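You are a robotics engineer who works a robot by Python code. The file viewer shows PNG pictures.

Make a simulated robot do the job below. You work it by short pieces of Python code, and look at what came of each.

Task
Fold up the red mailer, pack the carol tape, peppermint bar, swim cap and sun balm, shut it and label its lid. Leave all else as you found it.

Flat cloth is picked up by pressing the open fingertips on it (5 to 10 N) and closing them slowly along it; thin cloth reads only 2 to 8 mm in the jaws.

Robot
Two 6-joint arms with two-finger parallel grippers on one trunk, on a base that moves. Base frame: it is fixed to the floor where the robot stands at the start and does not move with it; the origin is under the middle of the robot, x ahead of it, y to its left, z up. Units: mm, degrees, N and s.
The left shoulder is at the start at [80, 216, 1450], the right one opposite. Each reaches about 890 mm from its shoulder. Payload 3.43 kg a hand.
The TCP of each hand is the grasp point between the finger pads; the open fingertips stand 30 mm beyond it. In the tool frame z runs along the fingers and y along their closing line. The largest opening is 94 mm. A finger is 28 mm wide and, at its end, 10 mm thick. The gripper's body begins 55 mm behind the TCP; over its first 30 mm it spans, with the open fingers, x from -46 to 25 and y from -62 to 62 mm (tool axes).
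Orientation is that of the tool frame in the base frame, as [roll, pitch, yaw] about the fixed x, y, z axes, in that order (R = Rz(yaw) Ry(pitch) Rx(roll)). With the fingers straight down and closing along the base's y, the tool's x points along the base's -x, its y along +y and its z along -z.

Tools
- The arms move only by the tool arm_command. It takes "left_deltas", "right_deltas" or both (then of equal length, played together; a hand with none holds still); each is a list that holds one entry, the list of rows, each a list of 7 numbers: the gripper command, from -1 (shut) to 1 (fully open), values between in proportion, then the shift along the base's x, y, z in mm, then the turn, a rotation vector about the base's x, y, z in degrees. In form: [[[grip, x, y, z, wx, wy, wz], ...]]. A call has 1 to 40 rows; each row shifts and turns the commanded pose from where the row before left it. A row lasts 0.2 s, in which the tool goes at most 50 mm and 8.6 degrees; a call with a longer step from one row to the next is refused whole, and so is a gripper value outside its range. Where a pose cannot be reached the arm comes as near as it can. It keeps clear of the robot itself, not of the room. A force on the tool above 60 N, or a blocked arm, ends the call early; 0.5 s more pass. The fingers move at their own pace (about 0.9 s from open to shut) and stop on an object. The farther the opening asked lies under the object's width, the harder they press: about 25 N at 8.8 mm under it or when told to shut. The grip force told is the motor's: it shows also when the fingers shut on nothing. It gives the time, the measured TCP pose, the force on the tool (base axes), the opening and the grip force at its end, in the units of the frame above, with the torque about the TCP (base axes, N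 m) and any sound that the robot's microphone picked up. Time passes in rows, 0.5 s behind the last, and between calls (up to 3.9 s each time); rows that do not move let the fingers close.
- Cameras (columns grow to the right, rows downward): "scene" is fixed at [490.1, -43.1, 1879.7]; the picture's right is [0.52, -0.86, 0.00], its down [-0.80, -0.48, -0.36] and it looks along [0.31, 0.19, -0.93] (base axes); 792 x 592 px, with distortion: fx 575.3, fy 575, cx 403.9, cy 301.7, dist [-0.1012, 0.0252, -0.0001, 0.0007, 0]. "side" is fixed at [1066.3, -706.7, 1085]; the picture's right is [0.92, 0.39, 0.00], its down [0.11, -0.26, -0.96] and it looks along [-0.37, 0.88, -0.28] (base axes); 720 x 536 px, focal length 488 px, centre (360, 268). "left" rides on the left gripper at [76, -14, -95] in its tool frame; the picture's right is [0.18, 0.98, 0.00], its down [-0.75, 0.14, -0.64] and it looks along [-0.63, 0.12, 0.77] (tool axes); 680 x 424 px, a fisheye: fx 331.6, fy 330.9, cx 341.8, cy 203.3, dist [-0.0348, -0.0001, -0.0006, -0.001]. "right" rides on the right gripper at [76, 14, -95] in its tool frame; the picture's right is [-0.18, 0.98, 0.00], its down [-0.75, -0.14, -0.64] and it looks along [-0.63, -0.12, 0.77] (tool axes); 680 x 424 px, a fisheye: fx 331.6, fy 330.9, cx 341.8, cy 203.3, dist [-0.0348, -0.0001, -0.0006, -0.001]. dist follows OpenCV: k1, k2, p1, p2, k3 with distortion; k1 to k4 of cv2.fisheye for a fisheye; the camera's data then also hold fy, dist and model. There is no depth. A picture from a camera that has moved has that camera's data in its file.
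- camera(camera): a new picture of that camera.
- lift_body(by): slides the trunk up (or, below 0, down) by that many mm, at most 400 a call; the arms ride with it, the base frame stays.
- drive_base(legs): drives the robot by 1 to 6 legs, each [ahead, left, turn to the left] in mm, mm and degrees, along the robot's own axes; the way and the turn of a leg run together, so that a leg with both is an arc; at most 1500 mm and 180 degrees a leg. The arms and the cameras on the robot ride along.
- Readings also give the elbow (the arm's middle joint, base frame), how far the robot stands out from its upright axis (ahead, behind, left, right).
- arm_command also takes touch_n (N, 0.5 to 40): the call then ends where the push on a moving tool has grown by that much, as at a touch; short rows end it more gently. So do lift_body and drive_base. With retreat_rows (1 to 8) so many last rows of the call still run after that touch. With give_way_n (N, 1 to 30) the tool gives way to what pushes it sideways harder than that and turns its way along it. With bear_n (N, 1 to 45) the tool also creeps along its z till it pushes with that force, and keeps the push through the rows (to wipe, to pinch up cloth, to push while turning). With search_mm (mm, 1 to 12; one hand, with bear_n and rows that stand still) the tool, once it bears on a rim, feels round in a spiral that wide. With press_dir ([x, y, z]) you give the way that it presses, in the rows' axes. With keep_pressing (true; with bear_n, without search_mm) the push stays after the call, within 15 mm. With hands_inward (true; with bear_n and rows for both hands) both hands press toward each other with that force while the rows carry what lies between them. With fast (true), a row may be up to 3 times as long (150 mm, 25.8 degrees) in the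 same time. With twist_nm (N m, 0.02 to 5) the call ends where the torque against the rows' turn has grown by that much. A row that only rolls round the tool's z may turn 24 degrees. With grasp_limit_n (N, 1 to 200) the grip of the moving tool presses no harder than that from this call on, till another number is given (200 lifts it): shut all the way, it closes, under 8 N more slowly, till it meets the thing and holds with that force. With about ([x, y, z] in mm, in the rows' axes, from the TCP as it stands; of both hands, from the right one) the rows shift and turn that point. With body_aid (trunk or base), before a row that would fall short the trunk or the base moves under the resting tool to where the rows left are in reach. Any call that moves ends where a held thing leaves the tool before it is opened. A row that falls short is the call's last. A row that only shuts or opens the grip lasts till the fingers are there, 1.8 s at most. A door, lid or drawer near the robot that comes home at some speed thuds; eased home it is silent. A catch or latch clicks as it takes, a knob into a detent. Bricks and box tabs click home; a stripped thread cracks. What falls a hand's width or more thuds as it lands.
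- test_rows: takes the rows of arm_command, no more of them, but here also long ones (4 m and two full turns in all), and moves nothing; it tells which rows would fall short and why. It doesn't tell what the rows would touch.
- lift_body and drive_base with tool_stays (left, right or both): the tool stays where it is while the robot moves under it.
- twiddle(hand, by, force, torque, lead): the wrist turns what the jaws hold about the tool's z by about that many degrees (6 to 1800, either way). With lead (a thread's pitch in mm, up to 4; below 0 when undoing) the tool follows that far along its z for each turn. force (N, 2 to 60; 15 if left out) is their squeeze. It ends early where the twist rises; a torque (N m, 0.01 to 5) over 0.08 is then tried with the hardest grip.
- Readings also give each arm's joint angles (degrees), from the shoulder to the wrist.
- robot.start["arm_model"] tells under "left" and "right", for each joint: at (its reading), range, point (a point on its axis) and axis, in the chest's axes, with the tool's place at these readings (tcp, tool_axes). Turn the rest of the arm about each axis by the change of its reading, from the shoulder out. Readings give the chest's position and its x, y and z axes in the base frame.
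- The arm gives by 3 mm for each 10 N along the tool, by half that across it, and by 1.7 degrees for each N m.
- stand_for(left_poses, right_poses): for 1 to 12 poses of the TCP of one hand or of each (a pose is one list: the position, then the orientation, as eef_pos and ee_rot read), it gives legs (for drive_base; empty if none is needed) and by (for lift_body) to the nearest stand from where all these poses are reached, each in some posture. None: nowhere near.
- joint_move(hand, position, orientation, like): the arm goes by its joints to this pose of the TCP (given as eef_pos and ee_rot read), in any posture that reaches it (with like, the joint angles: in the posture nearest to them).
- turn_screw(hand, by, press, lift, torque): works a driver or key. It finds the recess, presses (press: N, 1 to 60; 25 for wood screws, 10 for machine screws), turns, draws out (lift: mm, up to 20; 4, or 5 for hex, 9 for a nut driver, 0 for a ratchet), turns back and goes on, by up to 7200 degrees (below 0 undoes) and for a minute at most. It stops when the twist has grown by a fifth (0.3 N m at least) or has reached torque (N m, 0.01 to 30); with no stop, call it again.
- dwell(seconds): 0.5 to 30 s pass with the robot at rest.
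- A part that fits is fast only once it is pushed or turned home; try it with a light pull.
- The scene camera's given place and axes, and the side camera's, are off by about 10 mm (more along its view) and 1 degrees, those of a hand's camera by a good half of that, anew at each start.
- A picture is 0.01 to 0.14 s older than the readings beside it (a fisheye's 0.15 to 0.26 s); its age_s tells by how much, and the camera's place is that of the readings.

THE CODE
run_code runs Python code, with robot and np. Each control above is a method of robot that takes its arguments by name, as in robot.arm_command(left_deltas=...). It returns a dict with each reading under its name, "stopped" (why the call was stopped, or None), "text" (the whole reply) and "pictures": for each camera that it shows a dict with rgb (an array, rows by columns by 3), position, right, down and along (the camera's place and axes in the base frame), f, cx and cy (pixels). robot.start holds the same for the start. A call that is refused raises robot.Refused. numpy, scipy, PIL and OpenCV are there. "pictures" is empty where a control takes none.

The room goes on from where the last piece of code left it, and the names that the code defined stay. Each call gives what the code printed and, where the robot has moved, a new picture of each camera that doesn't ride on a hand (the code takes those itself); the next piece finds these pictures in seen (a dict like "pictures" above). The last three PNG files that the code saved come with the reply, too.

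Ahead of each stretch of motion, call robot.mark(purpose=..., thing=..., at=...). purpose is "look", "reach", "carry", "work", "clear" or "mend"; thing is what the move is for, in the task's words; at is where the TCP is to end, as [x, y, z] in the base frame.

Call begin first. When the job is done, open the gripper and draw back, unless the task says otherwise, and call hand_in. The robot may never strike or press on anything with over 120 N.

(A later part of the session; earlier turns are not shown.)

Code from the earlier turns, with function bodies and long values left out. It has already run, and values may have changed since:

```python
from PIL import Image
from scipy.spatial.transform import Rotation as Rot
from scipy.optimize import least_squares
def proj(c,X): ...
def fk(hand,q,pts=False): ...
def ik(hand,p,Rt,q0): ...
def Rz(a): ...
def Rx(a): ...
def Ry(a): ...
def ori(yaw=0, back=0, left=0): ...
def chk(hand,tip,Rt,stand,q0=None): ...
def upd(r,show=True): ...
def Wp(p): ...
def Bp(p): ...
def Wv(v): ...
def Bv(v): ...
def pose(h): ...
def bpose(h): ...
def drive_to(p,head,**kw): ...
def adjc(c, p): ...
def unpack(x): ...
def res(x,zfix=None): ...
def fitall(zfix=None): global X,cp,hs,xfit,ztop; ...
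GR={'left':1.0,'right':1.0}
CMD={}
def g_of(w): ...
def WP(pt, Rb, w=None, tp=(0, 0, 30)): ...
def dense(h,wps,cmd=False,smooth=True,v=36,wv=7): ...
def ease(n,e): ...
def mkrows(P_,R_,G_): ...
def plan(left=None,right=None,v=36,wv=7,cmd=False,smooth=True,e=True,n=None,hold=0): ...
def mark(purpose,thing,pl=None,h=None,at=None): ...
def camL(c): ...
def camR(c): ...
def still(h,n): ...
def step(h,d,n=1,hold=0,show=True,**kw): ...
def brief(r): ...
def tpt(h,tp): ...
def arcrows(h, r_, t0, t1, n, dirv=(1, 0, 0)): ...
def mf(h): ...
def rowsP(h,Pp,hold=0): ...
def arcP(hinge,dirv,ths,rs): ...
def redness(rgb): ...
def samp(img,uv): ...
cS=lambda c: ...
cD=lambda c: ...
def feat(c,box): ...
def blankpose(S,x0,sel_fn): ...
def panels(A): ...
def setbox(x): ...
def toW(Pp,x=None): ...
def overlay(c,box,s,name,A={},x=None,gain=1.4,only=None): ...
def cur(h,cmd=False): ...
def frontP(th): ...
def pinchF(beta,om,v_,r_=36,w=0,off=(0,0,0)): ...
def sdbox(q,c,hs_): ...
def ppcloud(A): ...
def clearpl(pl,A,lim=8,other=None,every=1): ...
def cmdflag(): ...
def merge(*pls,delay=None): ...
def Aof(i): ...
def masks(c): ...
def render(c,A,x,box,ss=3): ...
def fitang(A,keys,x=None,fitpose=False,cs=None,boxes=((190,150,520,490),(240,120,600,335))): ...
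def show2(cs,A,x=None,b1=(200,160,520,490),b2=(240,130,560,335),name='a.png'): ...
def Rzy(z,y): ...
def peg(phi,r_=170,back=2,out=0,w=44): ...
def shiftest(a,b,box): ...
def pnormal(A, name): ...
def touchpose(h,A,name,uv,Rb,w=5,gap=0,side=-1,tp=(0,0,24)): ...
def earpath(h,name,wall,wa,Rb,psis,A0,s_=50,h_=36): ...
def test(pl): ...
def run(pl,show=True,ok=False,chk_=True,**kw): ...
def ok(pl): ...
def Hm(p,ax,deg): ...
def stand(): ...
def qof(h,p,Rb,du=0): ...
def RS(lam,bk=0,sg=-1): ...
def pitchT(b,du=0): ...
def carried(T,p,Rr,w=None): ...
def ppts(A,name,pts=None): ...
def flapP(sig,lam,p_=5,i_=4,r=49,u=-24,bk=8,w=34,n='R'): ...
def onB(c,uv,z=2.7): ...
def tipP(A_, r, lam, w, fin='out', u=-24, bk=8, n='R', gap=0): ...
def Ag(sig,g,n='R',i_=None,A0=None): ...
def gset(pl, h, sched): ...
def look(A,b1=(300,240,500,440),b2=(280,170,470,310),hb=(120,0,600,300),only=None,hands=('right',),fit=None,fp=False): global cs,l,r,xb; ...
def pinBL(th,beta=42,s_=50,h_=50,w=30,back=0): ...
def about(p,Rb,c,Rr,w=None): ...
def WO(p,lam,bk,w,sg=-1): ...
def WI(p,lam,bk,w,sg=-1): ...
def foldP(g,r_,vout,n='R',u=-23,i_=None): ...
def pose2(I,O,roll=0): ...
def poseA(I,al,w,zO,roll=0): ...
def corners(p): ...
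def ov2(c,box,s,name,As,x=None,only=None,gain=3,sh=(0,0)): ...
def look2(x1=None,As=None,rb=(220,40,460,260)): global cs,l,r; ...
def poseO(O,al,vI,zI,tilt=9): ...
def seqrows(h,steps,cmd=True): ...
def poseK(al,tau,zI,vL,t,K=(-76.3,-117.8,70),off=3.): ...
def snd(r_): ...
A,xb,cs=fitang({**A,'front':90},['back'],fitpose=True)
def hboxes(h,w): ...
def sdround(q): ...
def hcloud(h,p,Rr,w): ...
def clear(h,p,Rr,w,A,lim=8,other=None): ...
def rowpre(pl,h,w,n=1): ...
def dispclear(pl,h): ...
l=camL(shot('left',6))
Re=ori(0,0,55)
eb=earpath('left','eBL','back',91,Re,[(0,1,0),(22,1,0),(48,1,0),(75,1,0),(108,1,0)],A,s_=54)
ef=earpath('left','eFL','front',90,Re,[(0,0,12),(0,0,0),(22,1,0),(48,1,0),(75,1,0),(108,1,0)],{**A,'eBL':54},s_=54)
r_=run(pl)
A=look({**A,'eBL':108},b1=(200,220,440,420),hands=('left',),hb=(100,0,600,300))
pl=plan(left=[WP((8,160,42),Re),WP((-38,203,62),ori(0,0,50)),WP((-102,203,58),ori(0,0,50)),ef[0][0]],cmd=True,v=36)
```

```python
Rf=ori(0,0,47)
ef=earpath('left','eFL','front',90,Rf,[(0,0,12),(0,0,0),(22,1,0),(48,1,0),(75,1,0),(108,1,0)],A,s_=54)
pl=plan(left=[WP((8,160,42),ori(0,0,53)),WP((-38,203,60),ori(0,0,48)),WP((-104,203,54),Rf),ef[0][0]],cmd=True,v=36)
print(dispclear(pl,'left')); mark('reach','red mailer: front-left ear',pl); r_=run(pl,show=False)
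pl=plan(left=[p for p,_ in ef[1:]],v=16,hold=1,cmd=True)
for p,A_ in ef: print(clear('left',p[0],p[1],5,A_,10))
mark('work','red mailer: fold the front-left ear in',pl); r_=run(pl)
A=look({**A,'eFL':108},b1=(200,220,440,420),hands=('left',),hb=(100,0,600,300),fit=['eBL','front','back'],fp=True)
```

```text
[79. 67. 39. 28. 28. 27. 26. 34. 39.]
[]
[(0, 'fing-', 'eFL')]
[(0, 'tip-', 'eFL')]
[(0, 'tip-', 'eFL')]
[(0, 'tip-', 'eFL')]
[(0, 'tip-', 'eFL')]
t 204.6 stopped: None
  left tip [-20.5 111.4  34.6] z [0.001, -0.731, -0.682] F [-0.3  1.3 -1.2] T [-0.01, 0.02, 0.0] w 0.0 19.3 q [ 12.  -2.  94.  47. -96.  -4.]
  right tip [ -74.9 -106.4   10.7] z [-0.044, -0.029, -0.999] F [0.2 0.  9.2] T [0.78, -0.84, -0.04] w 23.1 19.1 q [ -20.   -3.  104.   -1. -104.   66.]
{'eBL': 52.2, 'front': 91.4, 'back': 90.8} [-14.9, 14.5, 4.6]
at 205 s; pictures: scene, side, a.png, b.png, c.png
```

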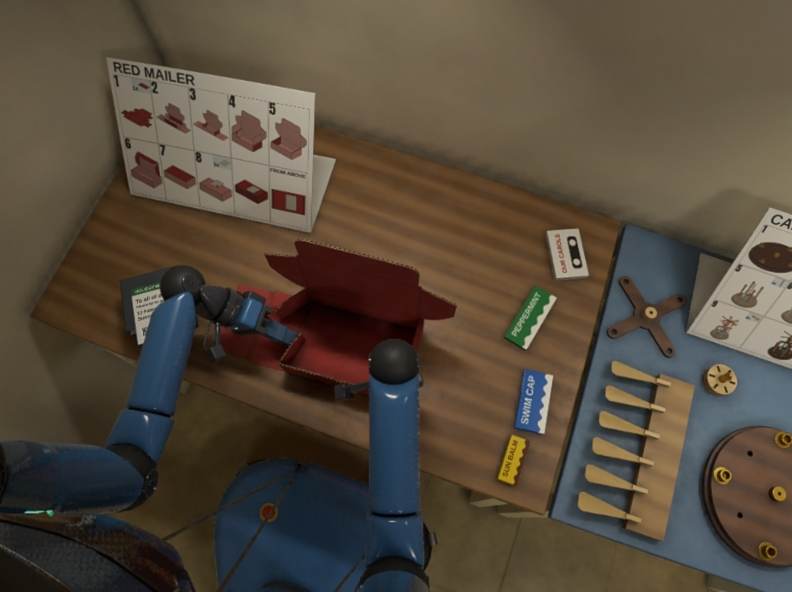

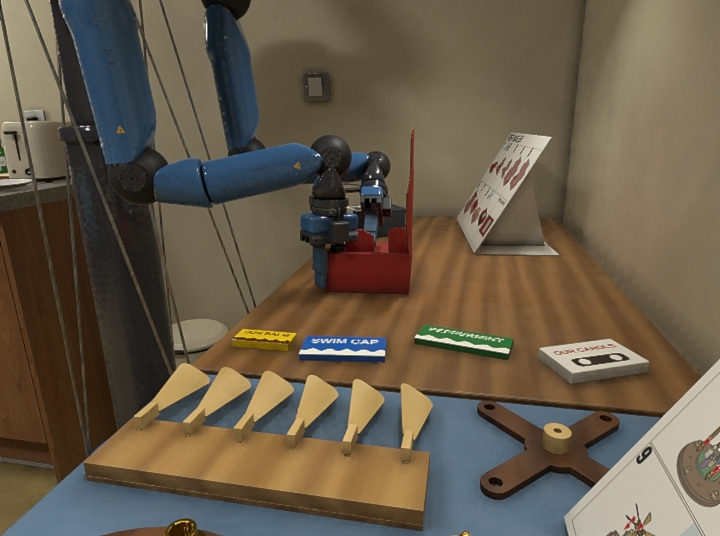

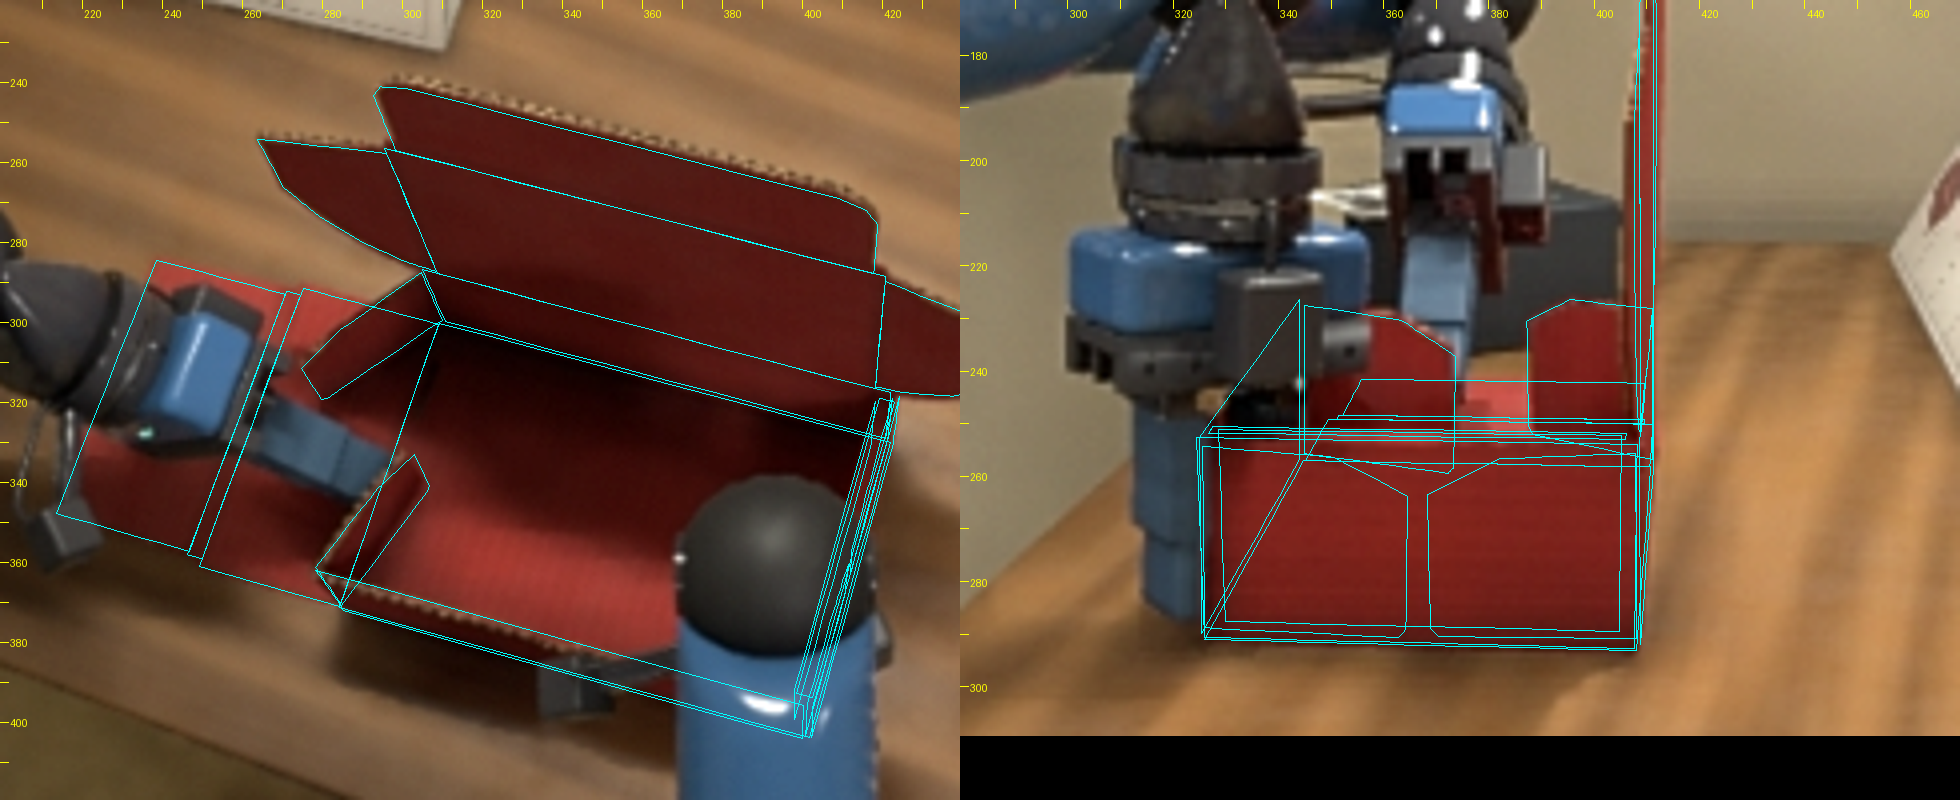

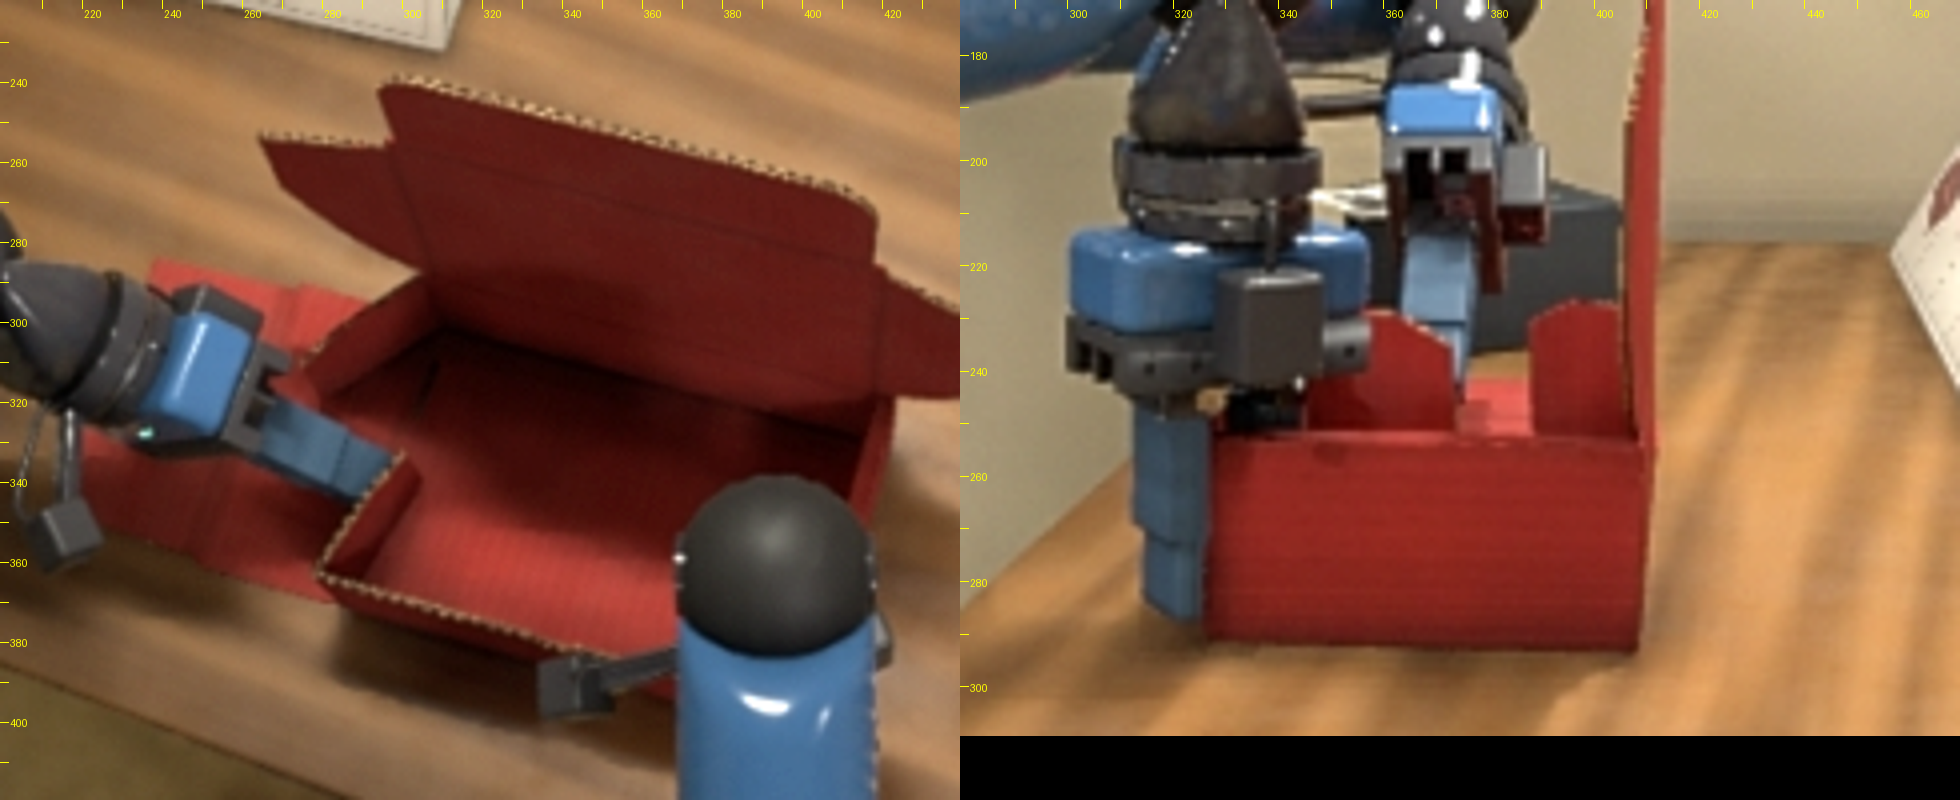

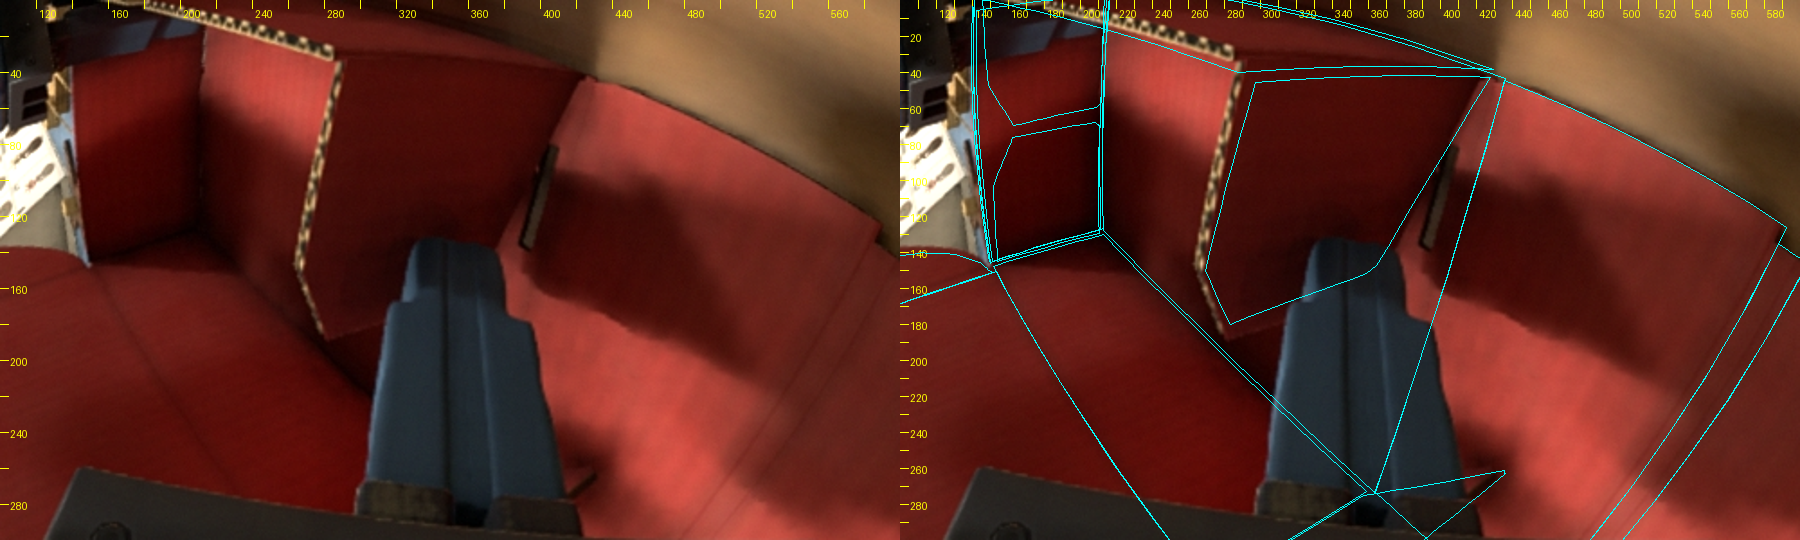

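```python
setbox(xb); A={'front':90.5,'back':90.5,'lid':0,'eBR':90,'eFR':90,'sR':90,'pR':88,'iR':92,'eBL':52,'eFL':52}
def rollT(rho):
    Rr=Rx(rho); T=np.eye(4); T[:3,:3]=Rr; p=np.array([0,-120,0.]); T[:3,3]=p-Rr@p; return T
BK=35
def pinchL(sig,rho=0,w=None,r_=52,u=6,pi=0,bk=BK,back=0):
    A_={'sL':sig,'pL':pi/2,'iL':pi/2}; c=ppts(A_,'iL',[(u,199.5+r_)])[0]; Rb=RS(90-sig-pi,bk,1)
    return carried(rollT(rho),c-back*Rb[:,2],Rb,w)
def one(h,p): return dict(sm={h:([p[0]],[p[1]],[g_of(p[2] or 0)])})
Rr90=ori(-90,0,0)
def earR(v,z,rho,w,u=-1): return carried(rollT(rho),*WP((u,v,z),Rr90,w))
for rho in(12,15,18):
    p=pinchL(0,rho,30,back=62); q=pinchL(0,rho,7)
    print(rho,(p[0]+30*p[1][:,2]).round(0),dispclear(one('left',p),'left'),dispclear(one('left',q),'left'),qof('left',p[0],p[1]),qof('left',q[0],q[1]),clear('left',*p,{**A,'T':rollT(rho)},12))
rho0=15
for sig,rho,v,w in((0,15,182,30),(0,15,101,22),(12,10,101,22),(25,5,101,22),(38,0,101,22),(45,0,101,22)):
    p=pinchL(sig,rho,7); q=earR(v,12 if sig==0 else 2.7,rho,w); A_={**A,'T':rollT(rho),'sL':sig,'eBL':52 if v>150 else 121,'eFL':52 if v>150 else 121}
    print(sig,rho,dispclear(one('left',p),'left'),qof('left',p[0],p[1]),qof('right',q[0],q[1]),clear('right',*q,A_,45,('left',*p))[:12])
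for sig in(60,75,90):
    p=pinchL(sig,0,7); print(sig,qof('left',p[0],p[1]),clear('left',*p,{**A,'sL':sig,'eBL':88,'eFL':88},25))
```

```text
12 [-12. 269.  84.] [-11.] [-15.] (array([ 50.,  -6.,  84.,  78., -98., -20.]), 0) (array([ 39.,  -6.,  83.,  81., -87., -20.]), 0) []
15 [-12. 264. 104.] [9.] [6.] (array([ 49.,  -8.,  92.,  77., -98., -17.]), 0) (array([ 38.,  -8.,  90.,  78., -86., -16.]), 0) []
18 [-12. 258. 124.] [32.] [29.] (array([ 48., -10.,  99.,  75., -97., -13.]), 0) (array([ 36., -10.,  96.,  76., -85., -13.]), 0) []
0 15 [6.] (array([ 38.,  -8.,  90.,  78., -86., -16.]), 0) (array([-42.,  23.,  82.,  12., -96., 130.]), 0) [(6, 'tip+', 'eBL'), (6, 'tip-', 'eFL'), (9, 'tip+', 'pL'), (9, 'tip+', 'sL'), (10, 'tip+', 'iL'), (23, 'tip+', 'other.tip-'), (26, 'body', 'wL'), (27, 'tip+', 'other.tip+')]
0 15 [6.] (array([ 38.,  -8.,  90.,  78., -86., -16.]), 0) (array([-34.,  15.,  90.,  13., -97., 122.]), 0) [(-2, 'fing-', 'eFL'), (-1, 'fing+', 'eBL'), (9, 'tip+', 'base'), (10, 'tip+', 'sL'), (26, 'body', 'lid'), (26, 'body', 'wL'), (33, 'body', 'front'), (34, 'body', 'back'), (37, 'ball', 'tuck')]
12 10 [10.] (array([ 37.,  -9.,  93.,  73., -84., -17.]), 0) (array([-37.,  17.,  83.,   8., -95., 124.]), 0) [(-2, 'fing-', 'eFL'), (-1, 'fing+', 'eBL'), (0, 'tip+', 'base'), (3, 'tip+', 'sL'), (26, 'body', 'lid'), (26, 'body', 'wL'), (28, 'body', 'front'), (29, 'body', 'back'), (37, 'ball', 'tuck'), (39, 'tip-', 'table')]
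25 5 [18.] (array([ 34., -11.,  98.,  66., -80., -17.]), 0) (array([-39.,  19.,  77.,   4., -93., 125.]), 0) [(-2, 'fing-', 'eFL'), (-1, 'fing+', 'eBL'), (0, 'tip+', 'base'), (3, 'tip+', 'sL'), (21, 'tip+', 'table'), (26, 'body', 'lid'), (26, 'body', 'wL'), (28, 'body', 'front'), (29, 'body', 'back'), (37, 'ball', 'tuck')]
38 0 [28.] (array([ 30., -13., 102.,  59., -76., -16.]), 0) (array([-41.,  22.,  70.,   0., -92., 127.]), 0) [(-2, 'fing-', 'eFL'), (-1, 'fing+', 'eBL'), (0, 'tip+', 'base'), (3, 'tip+', 'sL'), (3, 'tip+', 'table'), (26, 'body', 'lid'), (26, 'body', 'wL'), (28, 'body', 'front'), (29, 'body', 'back'), (29, 'cam', 'other.fing-'), (34, 'cam', 'other.tip-'), (37, 'ball', 'tuck')]
45 0 [51.] (array([ 25., -15., 109.,  51., -73., -12.]), 0) (array([-41.,  22.,  70.,   0., -92., 127.]), 0) [(-2, 'fing-', 'eFL'), (-1, 'fing+', 'eBL'), (0, 'tip+', 'base'), (3, 'tip+', 'sL'), (3, 'tip+', 'table'), (12, 'cam', 'other.fing-'), (18, 'cam', 'other.tip-'), (26, 'body', 'lid'), (26, 'body', 'wL'), (28, 'body', 'front'), (28, 'cam', 'other.body'), (29, 'body', 'back')]
60 (array([ 12., -17., 119.,  31., -69.,   0.]), 0) [(0, 'fing+', 'iL'), (18, 'tip+', 'pL')]
75 (array([ -5., -16., 124.,   7., -71.,  14.]), 0) [(0, 'fing+', 'iL'), (18, 'tip-', 'pL')]
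90 (array([-21., -12., 122., -15., -79.,  24.]), 0) [(0, 'fing+', 'iL'), (18, 'tip+', 'pL')]
at 205 s; pictures: none, as the robot has not moved
```

```python
rho0=20
pR0,RR0=bpose('right'); pR0=pR0+(0,0,-1.2)
pre=pinchL(0,rho0,32,back=80)
pL=plan(left=[WP((-16,165,58),ori(0,0,50)),WP((-20,235,105),RS(60,18,1),20),pre],cmd=True,v=34)
pR=plan(right=[carried(rollT(x),pR0,RR0) for x in(5,10,15,rho0)],cmd=True,wv=4.5)
nL=len(pL['rows']['left']); nR=len(pR['rows']['right']); d=nL-nR+3; print(nL,nR)
pl=merge(pL,pR,delay={'right':d}); print(ok(pl))
rr=[np.degrees(Rot.from_matrix(x@RR0.T).as_rotvec()[0]) for x in pl['sm']['right'][1]]; print(np.round(rr))
clearpl(dict(sm={'left':pl['sm']['left']}),lambda i:{**A,'T':rollT(max(rr[i],0))},14); print(dispclear(pl,'left'))
print(clear('right',*carried(rollT(rho0),pR0,RR0),23,None,15))
for sig,rho in((0,20),(13,14),(26,7),(38,0),(40,0)):
    p=pinchL(sig,rho,7); print(sig,rho,dispclear(one('left',p),'left'),p[0].round(0))
```

```text
9 7
True
[-1. -1. -1. -1. -1. -1.  0.  4.  8. 12. 16. 19. 20.]
left 0 [-18. 112.  35.] [(-7, 'fing+', 'eFL')]
left 1 [-17. 127.  41.] [(-10, 'fing+', 'eFL')]
left 2 [-16. 158.  54.] [(-4, 'tip-', 'eFL')]
left 10 [-23. 267. 142.] [(13, 'tip+', 'iL')]
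[86. 73. 51. 40. 33. 35. 42. 47. 51. 53. 53. 53. 53.]
Traceback (most recent call last):
  File "code129", line 11, in <module>
    print(clear('right',*carried(rollT(rho0),pR0,RR0),23,None,15))
          ~~~~~^^^^^^^^^^^^^^^^^^^^^^^^^^^^^^^^^^^^^^^^^^^^^^^^^^
  File "code109", line 19, in clear
    res=[]; HB=hboxes(h,w); cl=ppcloud(A) if A is not None else {}
               ~~~~~~^^^^^
  File "code109", line 3, in hboxes
    B=_hb(h,w); B.pop('ring'); B.pop('wrist'); return B
  File "code37", line 3, in hboxes
    w=max(w,5); s=-1 if h=='left' else 1; B={}
TypeError: '>' not supported between instances of 'int' and 'NoneType'
at 205 s; pictures: scene, side
```

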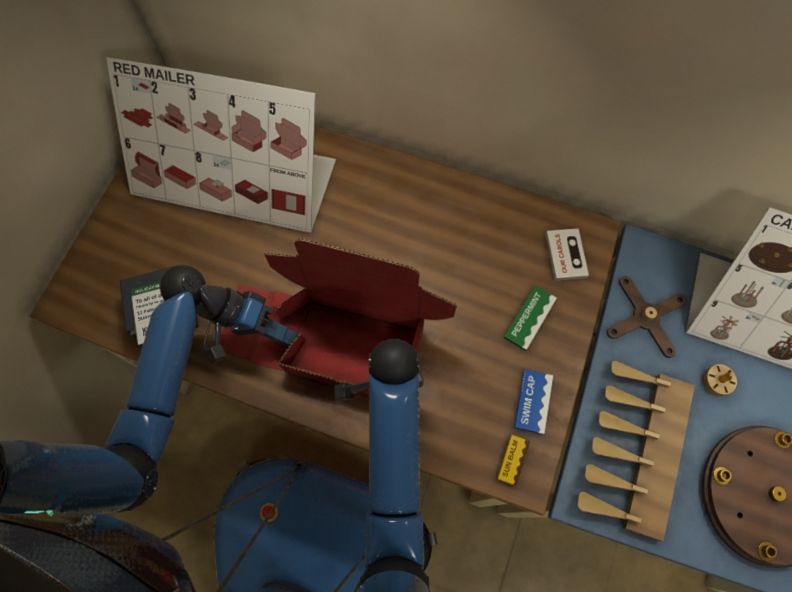

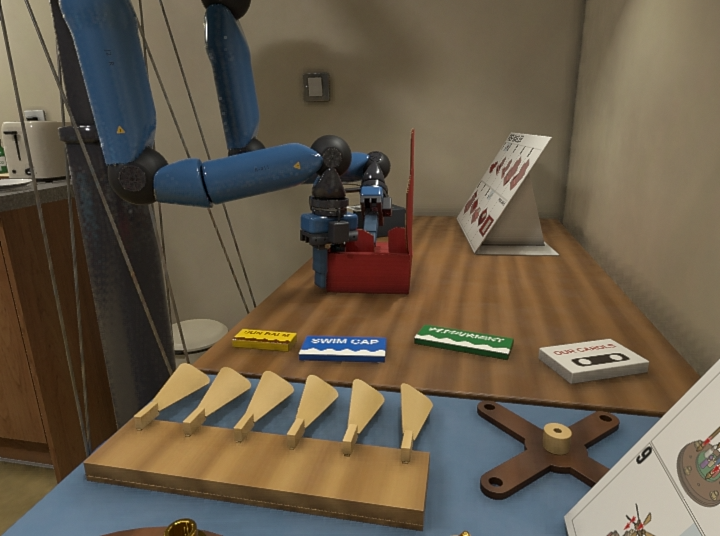

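```python
q=carried(rollT(rho0),pR0,RR0,23); print(clear('right',*q,None,15))
for sig,rho in((0,20),(13,14),(26,7),(38,0)):
    p=pinchL(sig,rho,7); print(sig,rho,dispclear(one('left',p),'left'),p[0].round(0))
assert min(v[:,2].min() for v in hcloud('right',*q).values())>0.5
mark('reach','red mailer: left side flap',pl,'left'); r_=run(pl)
A=look({**A,'T':rollT(rho0)},b1=(200,220,460,420),b2=(280,130,470,310),hands=('left',),hb=(100,0,600,300))
```

```text
[(7, 'tip-', 'table')]
0 20 [45.] [  6. 229. 128.]
13 14 [43.] [  6. 230. 120.]
26 7 [36.] [  6. 229. 103.]
38 0 [28.] [  6. 224.  84.]
t 207.6 stopped: None
  left tip [-23.2 268.7 141.9] z [0.572, -0.768, -0.287] F [-0.2 -0.5 -0.1] T [-0.03, -0.0, 0.01] w 31.9 0.0 q [  51.  -11.  104.   74. -101.  -11.]
  right tip [ -72.9 -108.2   14.4] z [-0.038, 0.308, -0.951] F [ 0.5 -0.   2.3] T [-0.07, -0.44, 0.02] w 22.3 14.7 q [  -6.   -5.  104.   18. -100.   55.]
at 208 s; pictures: scene, side, c.png
```

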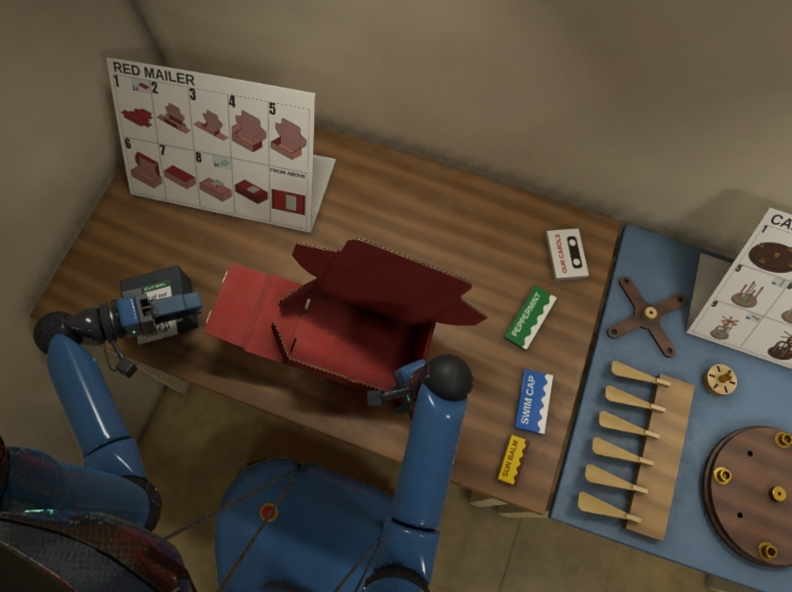

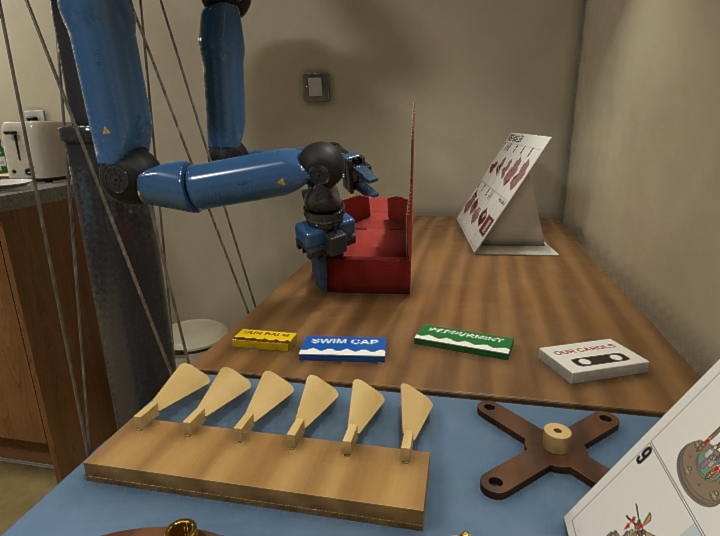

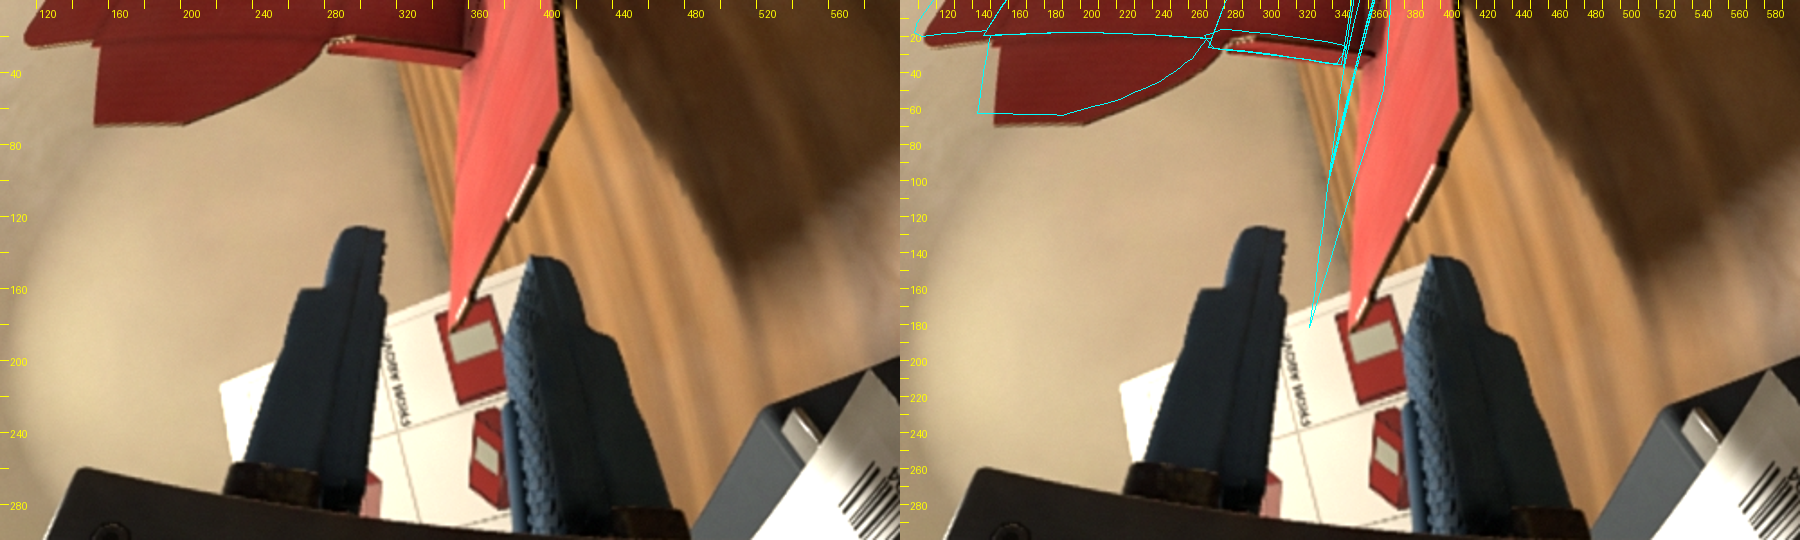

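```python
def boxT(rho,du=0,dv=0,yaw=0,pit=0):
    T=rollT(rho); M=np.eye(4); M[:3,:3]=Rz(yaw)@Ry(pit); c=np.array([-76,-120,0.]); M[:3,3]=c-M[:3,:3]@c+(du,dv,0); return M@T
obs=[(l,'iL',(-70.3,266.7),(416,61)),(l,'iL',(70.3,266.7),(351,184)),(l,'wL',(268.5,171.5),(152,69)),(l,'wL',(215,171.5),(203,69)),(l,'eBL',(79,185),(363,33))]
def f(x):
    A_={**A,'T':boxT(x[0],x[2],x[3],x[4]),'sL':x[1],'pL':x[1]*.3,'iL':x[1]*.25}
    return np.concatenate([proj(c,[Wp(ppts(A_,n,[uv])[0])])[0]-px for c,n,uv,px in obs]+[np.array(x[2:])*[.7,.7,1.5]])
s_=least_squares(f,[18,-2,0,0,0]); print(s_.x.round(1),s_.fun.round(1))
x=s_.x; A1={**A,'T':boxT(x[0],x[2],x[3],x[4]),'sL':x[1],'pL':x[1]*.3,'iL':x[1]*.25}
print(ppts(A1,'iL',[(6,251.5),(6,266.7)]),ppts({**A,'T':rollT(20)},'iL',[(6,251.5)]))
look(A1,b1=(190,220,500,420),b2=(280,130,470,310),hands=('left',),hb=(100,0,600,300)); 
for n_ in 'abc': Image.open(n_+'.png').save(n_+'2.png')
```

```text
[17.4 -0.1  0.4  1.6 -0.5] [-0.3  0.4  0.6 -2.8 -0.8  2.3 -1.8  1.9  0.4 -1.8  0.3  1.1 -0.8]
[[  9.8 235.  111.9]
 [  9.9 249.5 116.4]] [[  6.  228.6 128.4]]
at 208 s; pictures: c.png, c2.png
```

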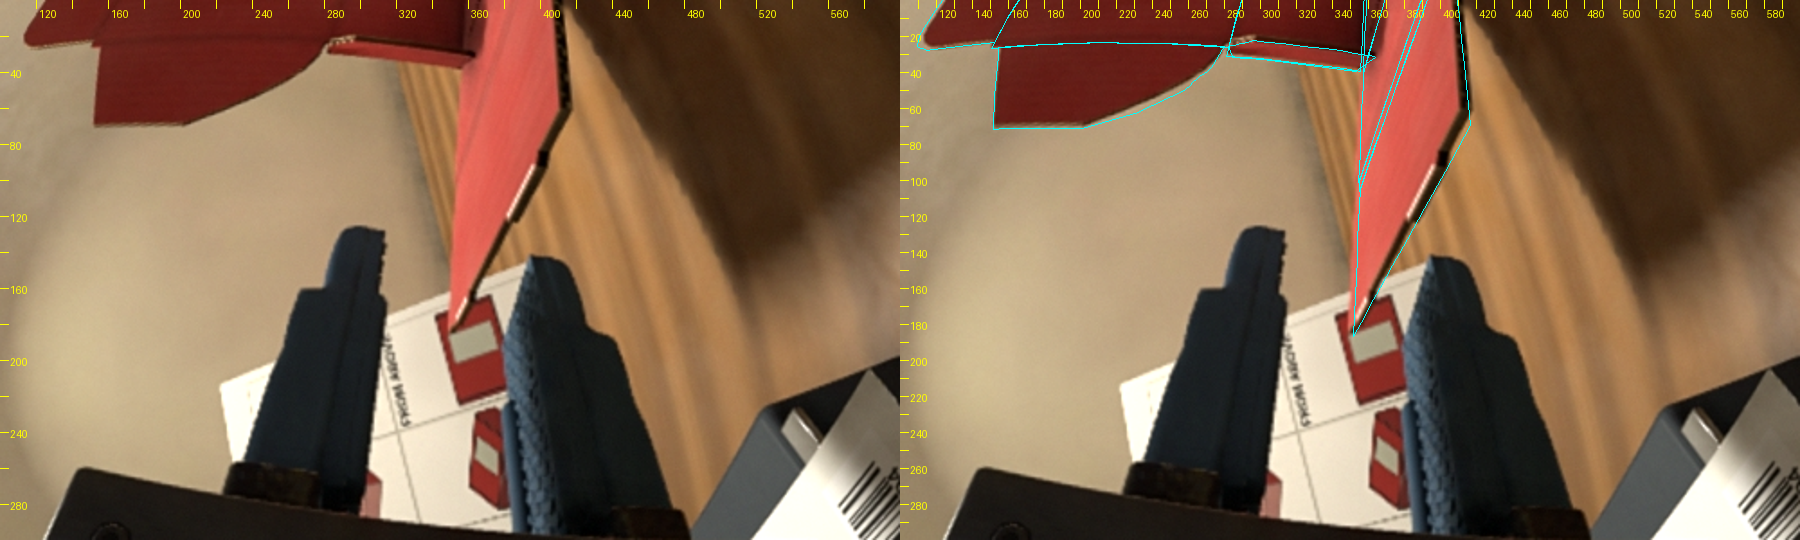

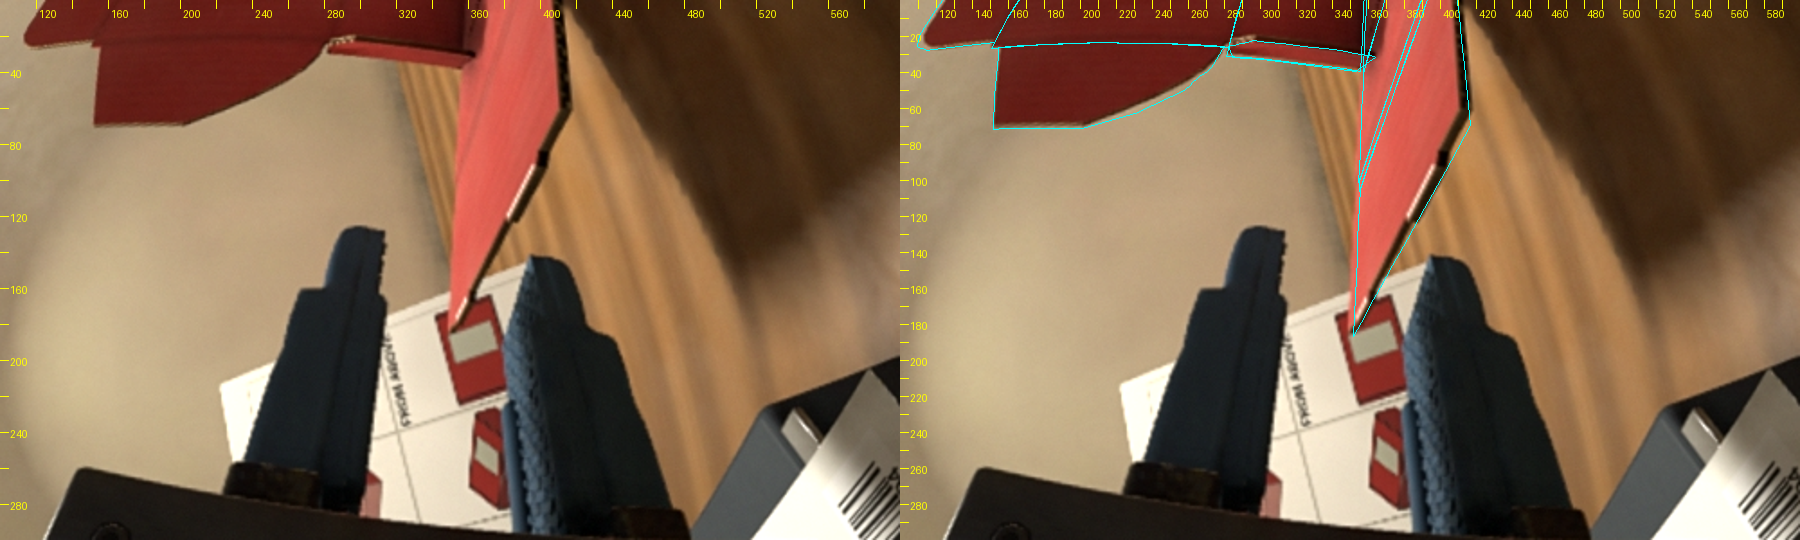

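```python
def pinchT(T,sig,w=None,r_=52,u=6,pi=0,bk=BK,back=0): return carried(T,*pinchL(sig,0,w,r_,u,pi,bk,back))
T1=boxT(17.6,.4,1.2,-.4)
pl=plan(left=[pinchT(T1,0,30,back=64),pinchT(T1,0,22,back=30),pinchT(T1,0,18)],cmd=True,v=24)
pl['rows']['left']+= [[-1.,0,0,0,0,0,0]]
print(dispclear(pl,'left')); clearpl(pl,{**A,'T':T1},7)
mark('reach','red mailer: left side flap',pl,'left'); r_=run(pl); GR['left']=-1.
look({**A,'T':T1},b1=(190,220,430,420),b2=(280,130,470,310),hands=('left',),hb=(100,0,600,300));
```

```text
[53. 42. 28. 25. 26. 26. 26.]
left 4 [ 15. 227. 111.] [(7, 'fing+', 'iL')]
left 5 [ 22. 215. 108.] [(6, 'fing+', 'iL')]
left 6 [ 26. 211. 106.] [(5, 'fing+', 'iL')]
t 209.6 stopped: None
  left tip [ 25.3 209.3 104.8] z [0.568, -0.784, -0.25] F [-0.7 -0.2  0. ] T [-0.02, 0.06, -0.01] w 6.6 25.1 q [ 37.  -9.  95.  76. -85. -13.]
  right tip [ -73.3 -108.3   14.3] z [-0.037, 0.307, -0.951] F [0.4 1.2 2.1] T [-0.09, -0.41, 0.01] w 22.3 14.8 q [  -6.   -5.  104.   18. -100.   55.]
at 210 s; pictures: scene, side, a.png, b.png, c.png
```

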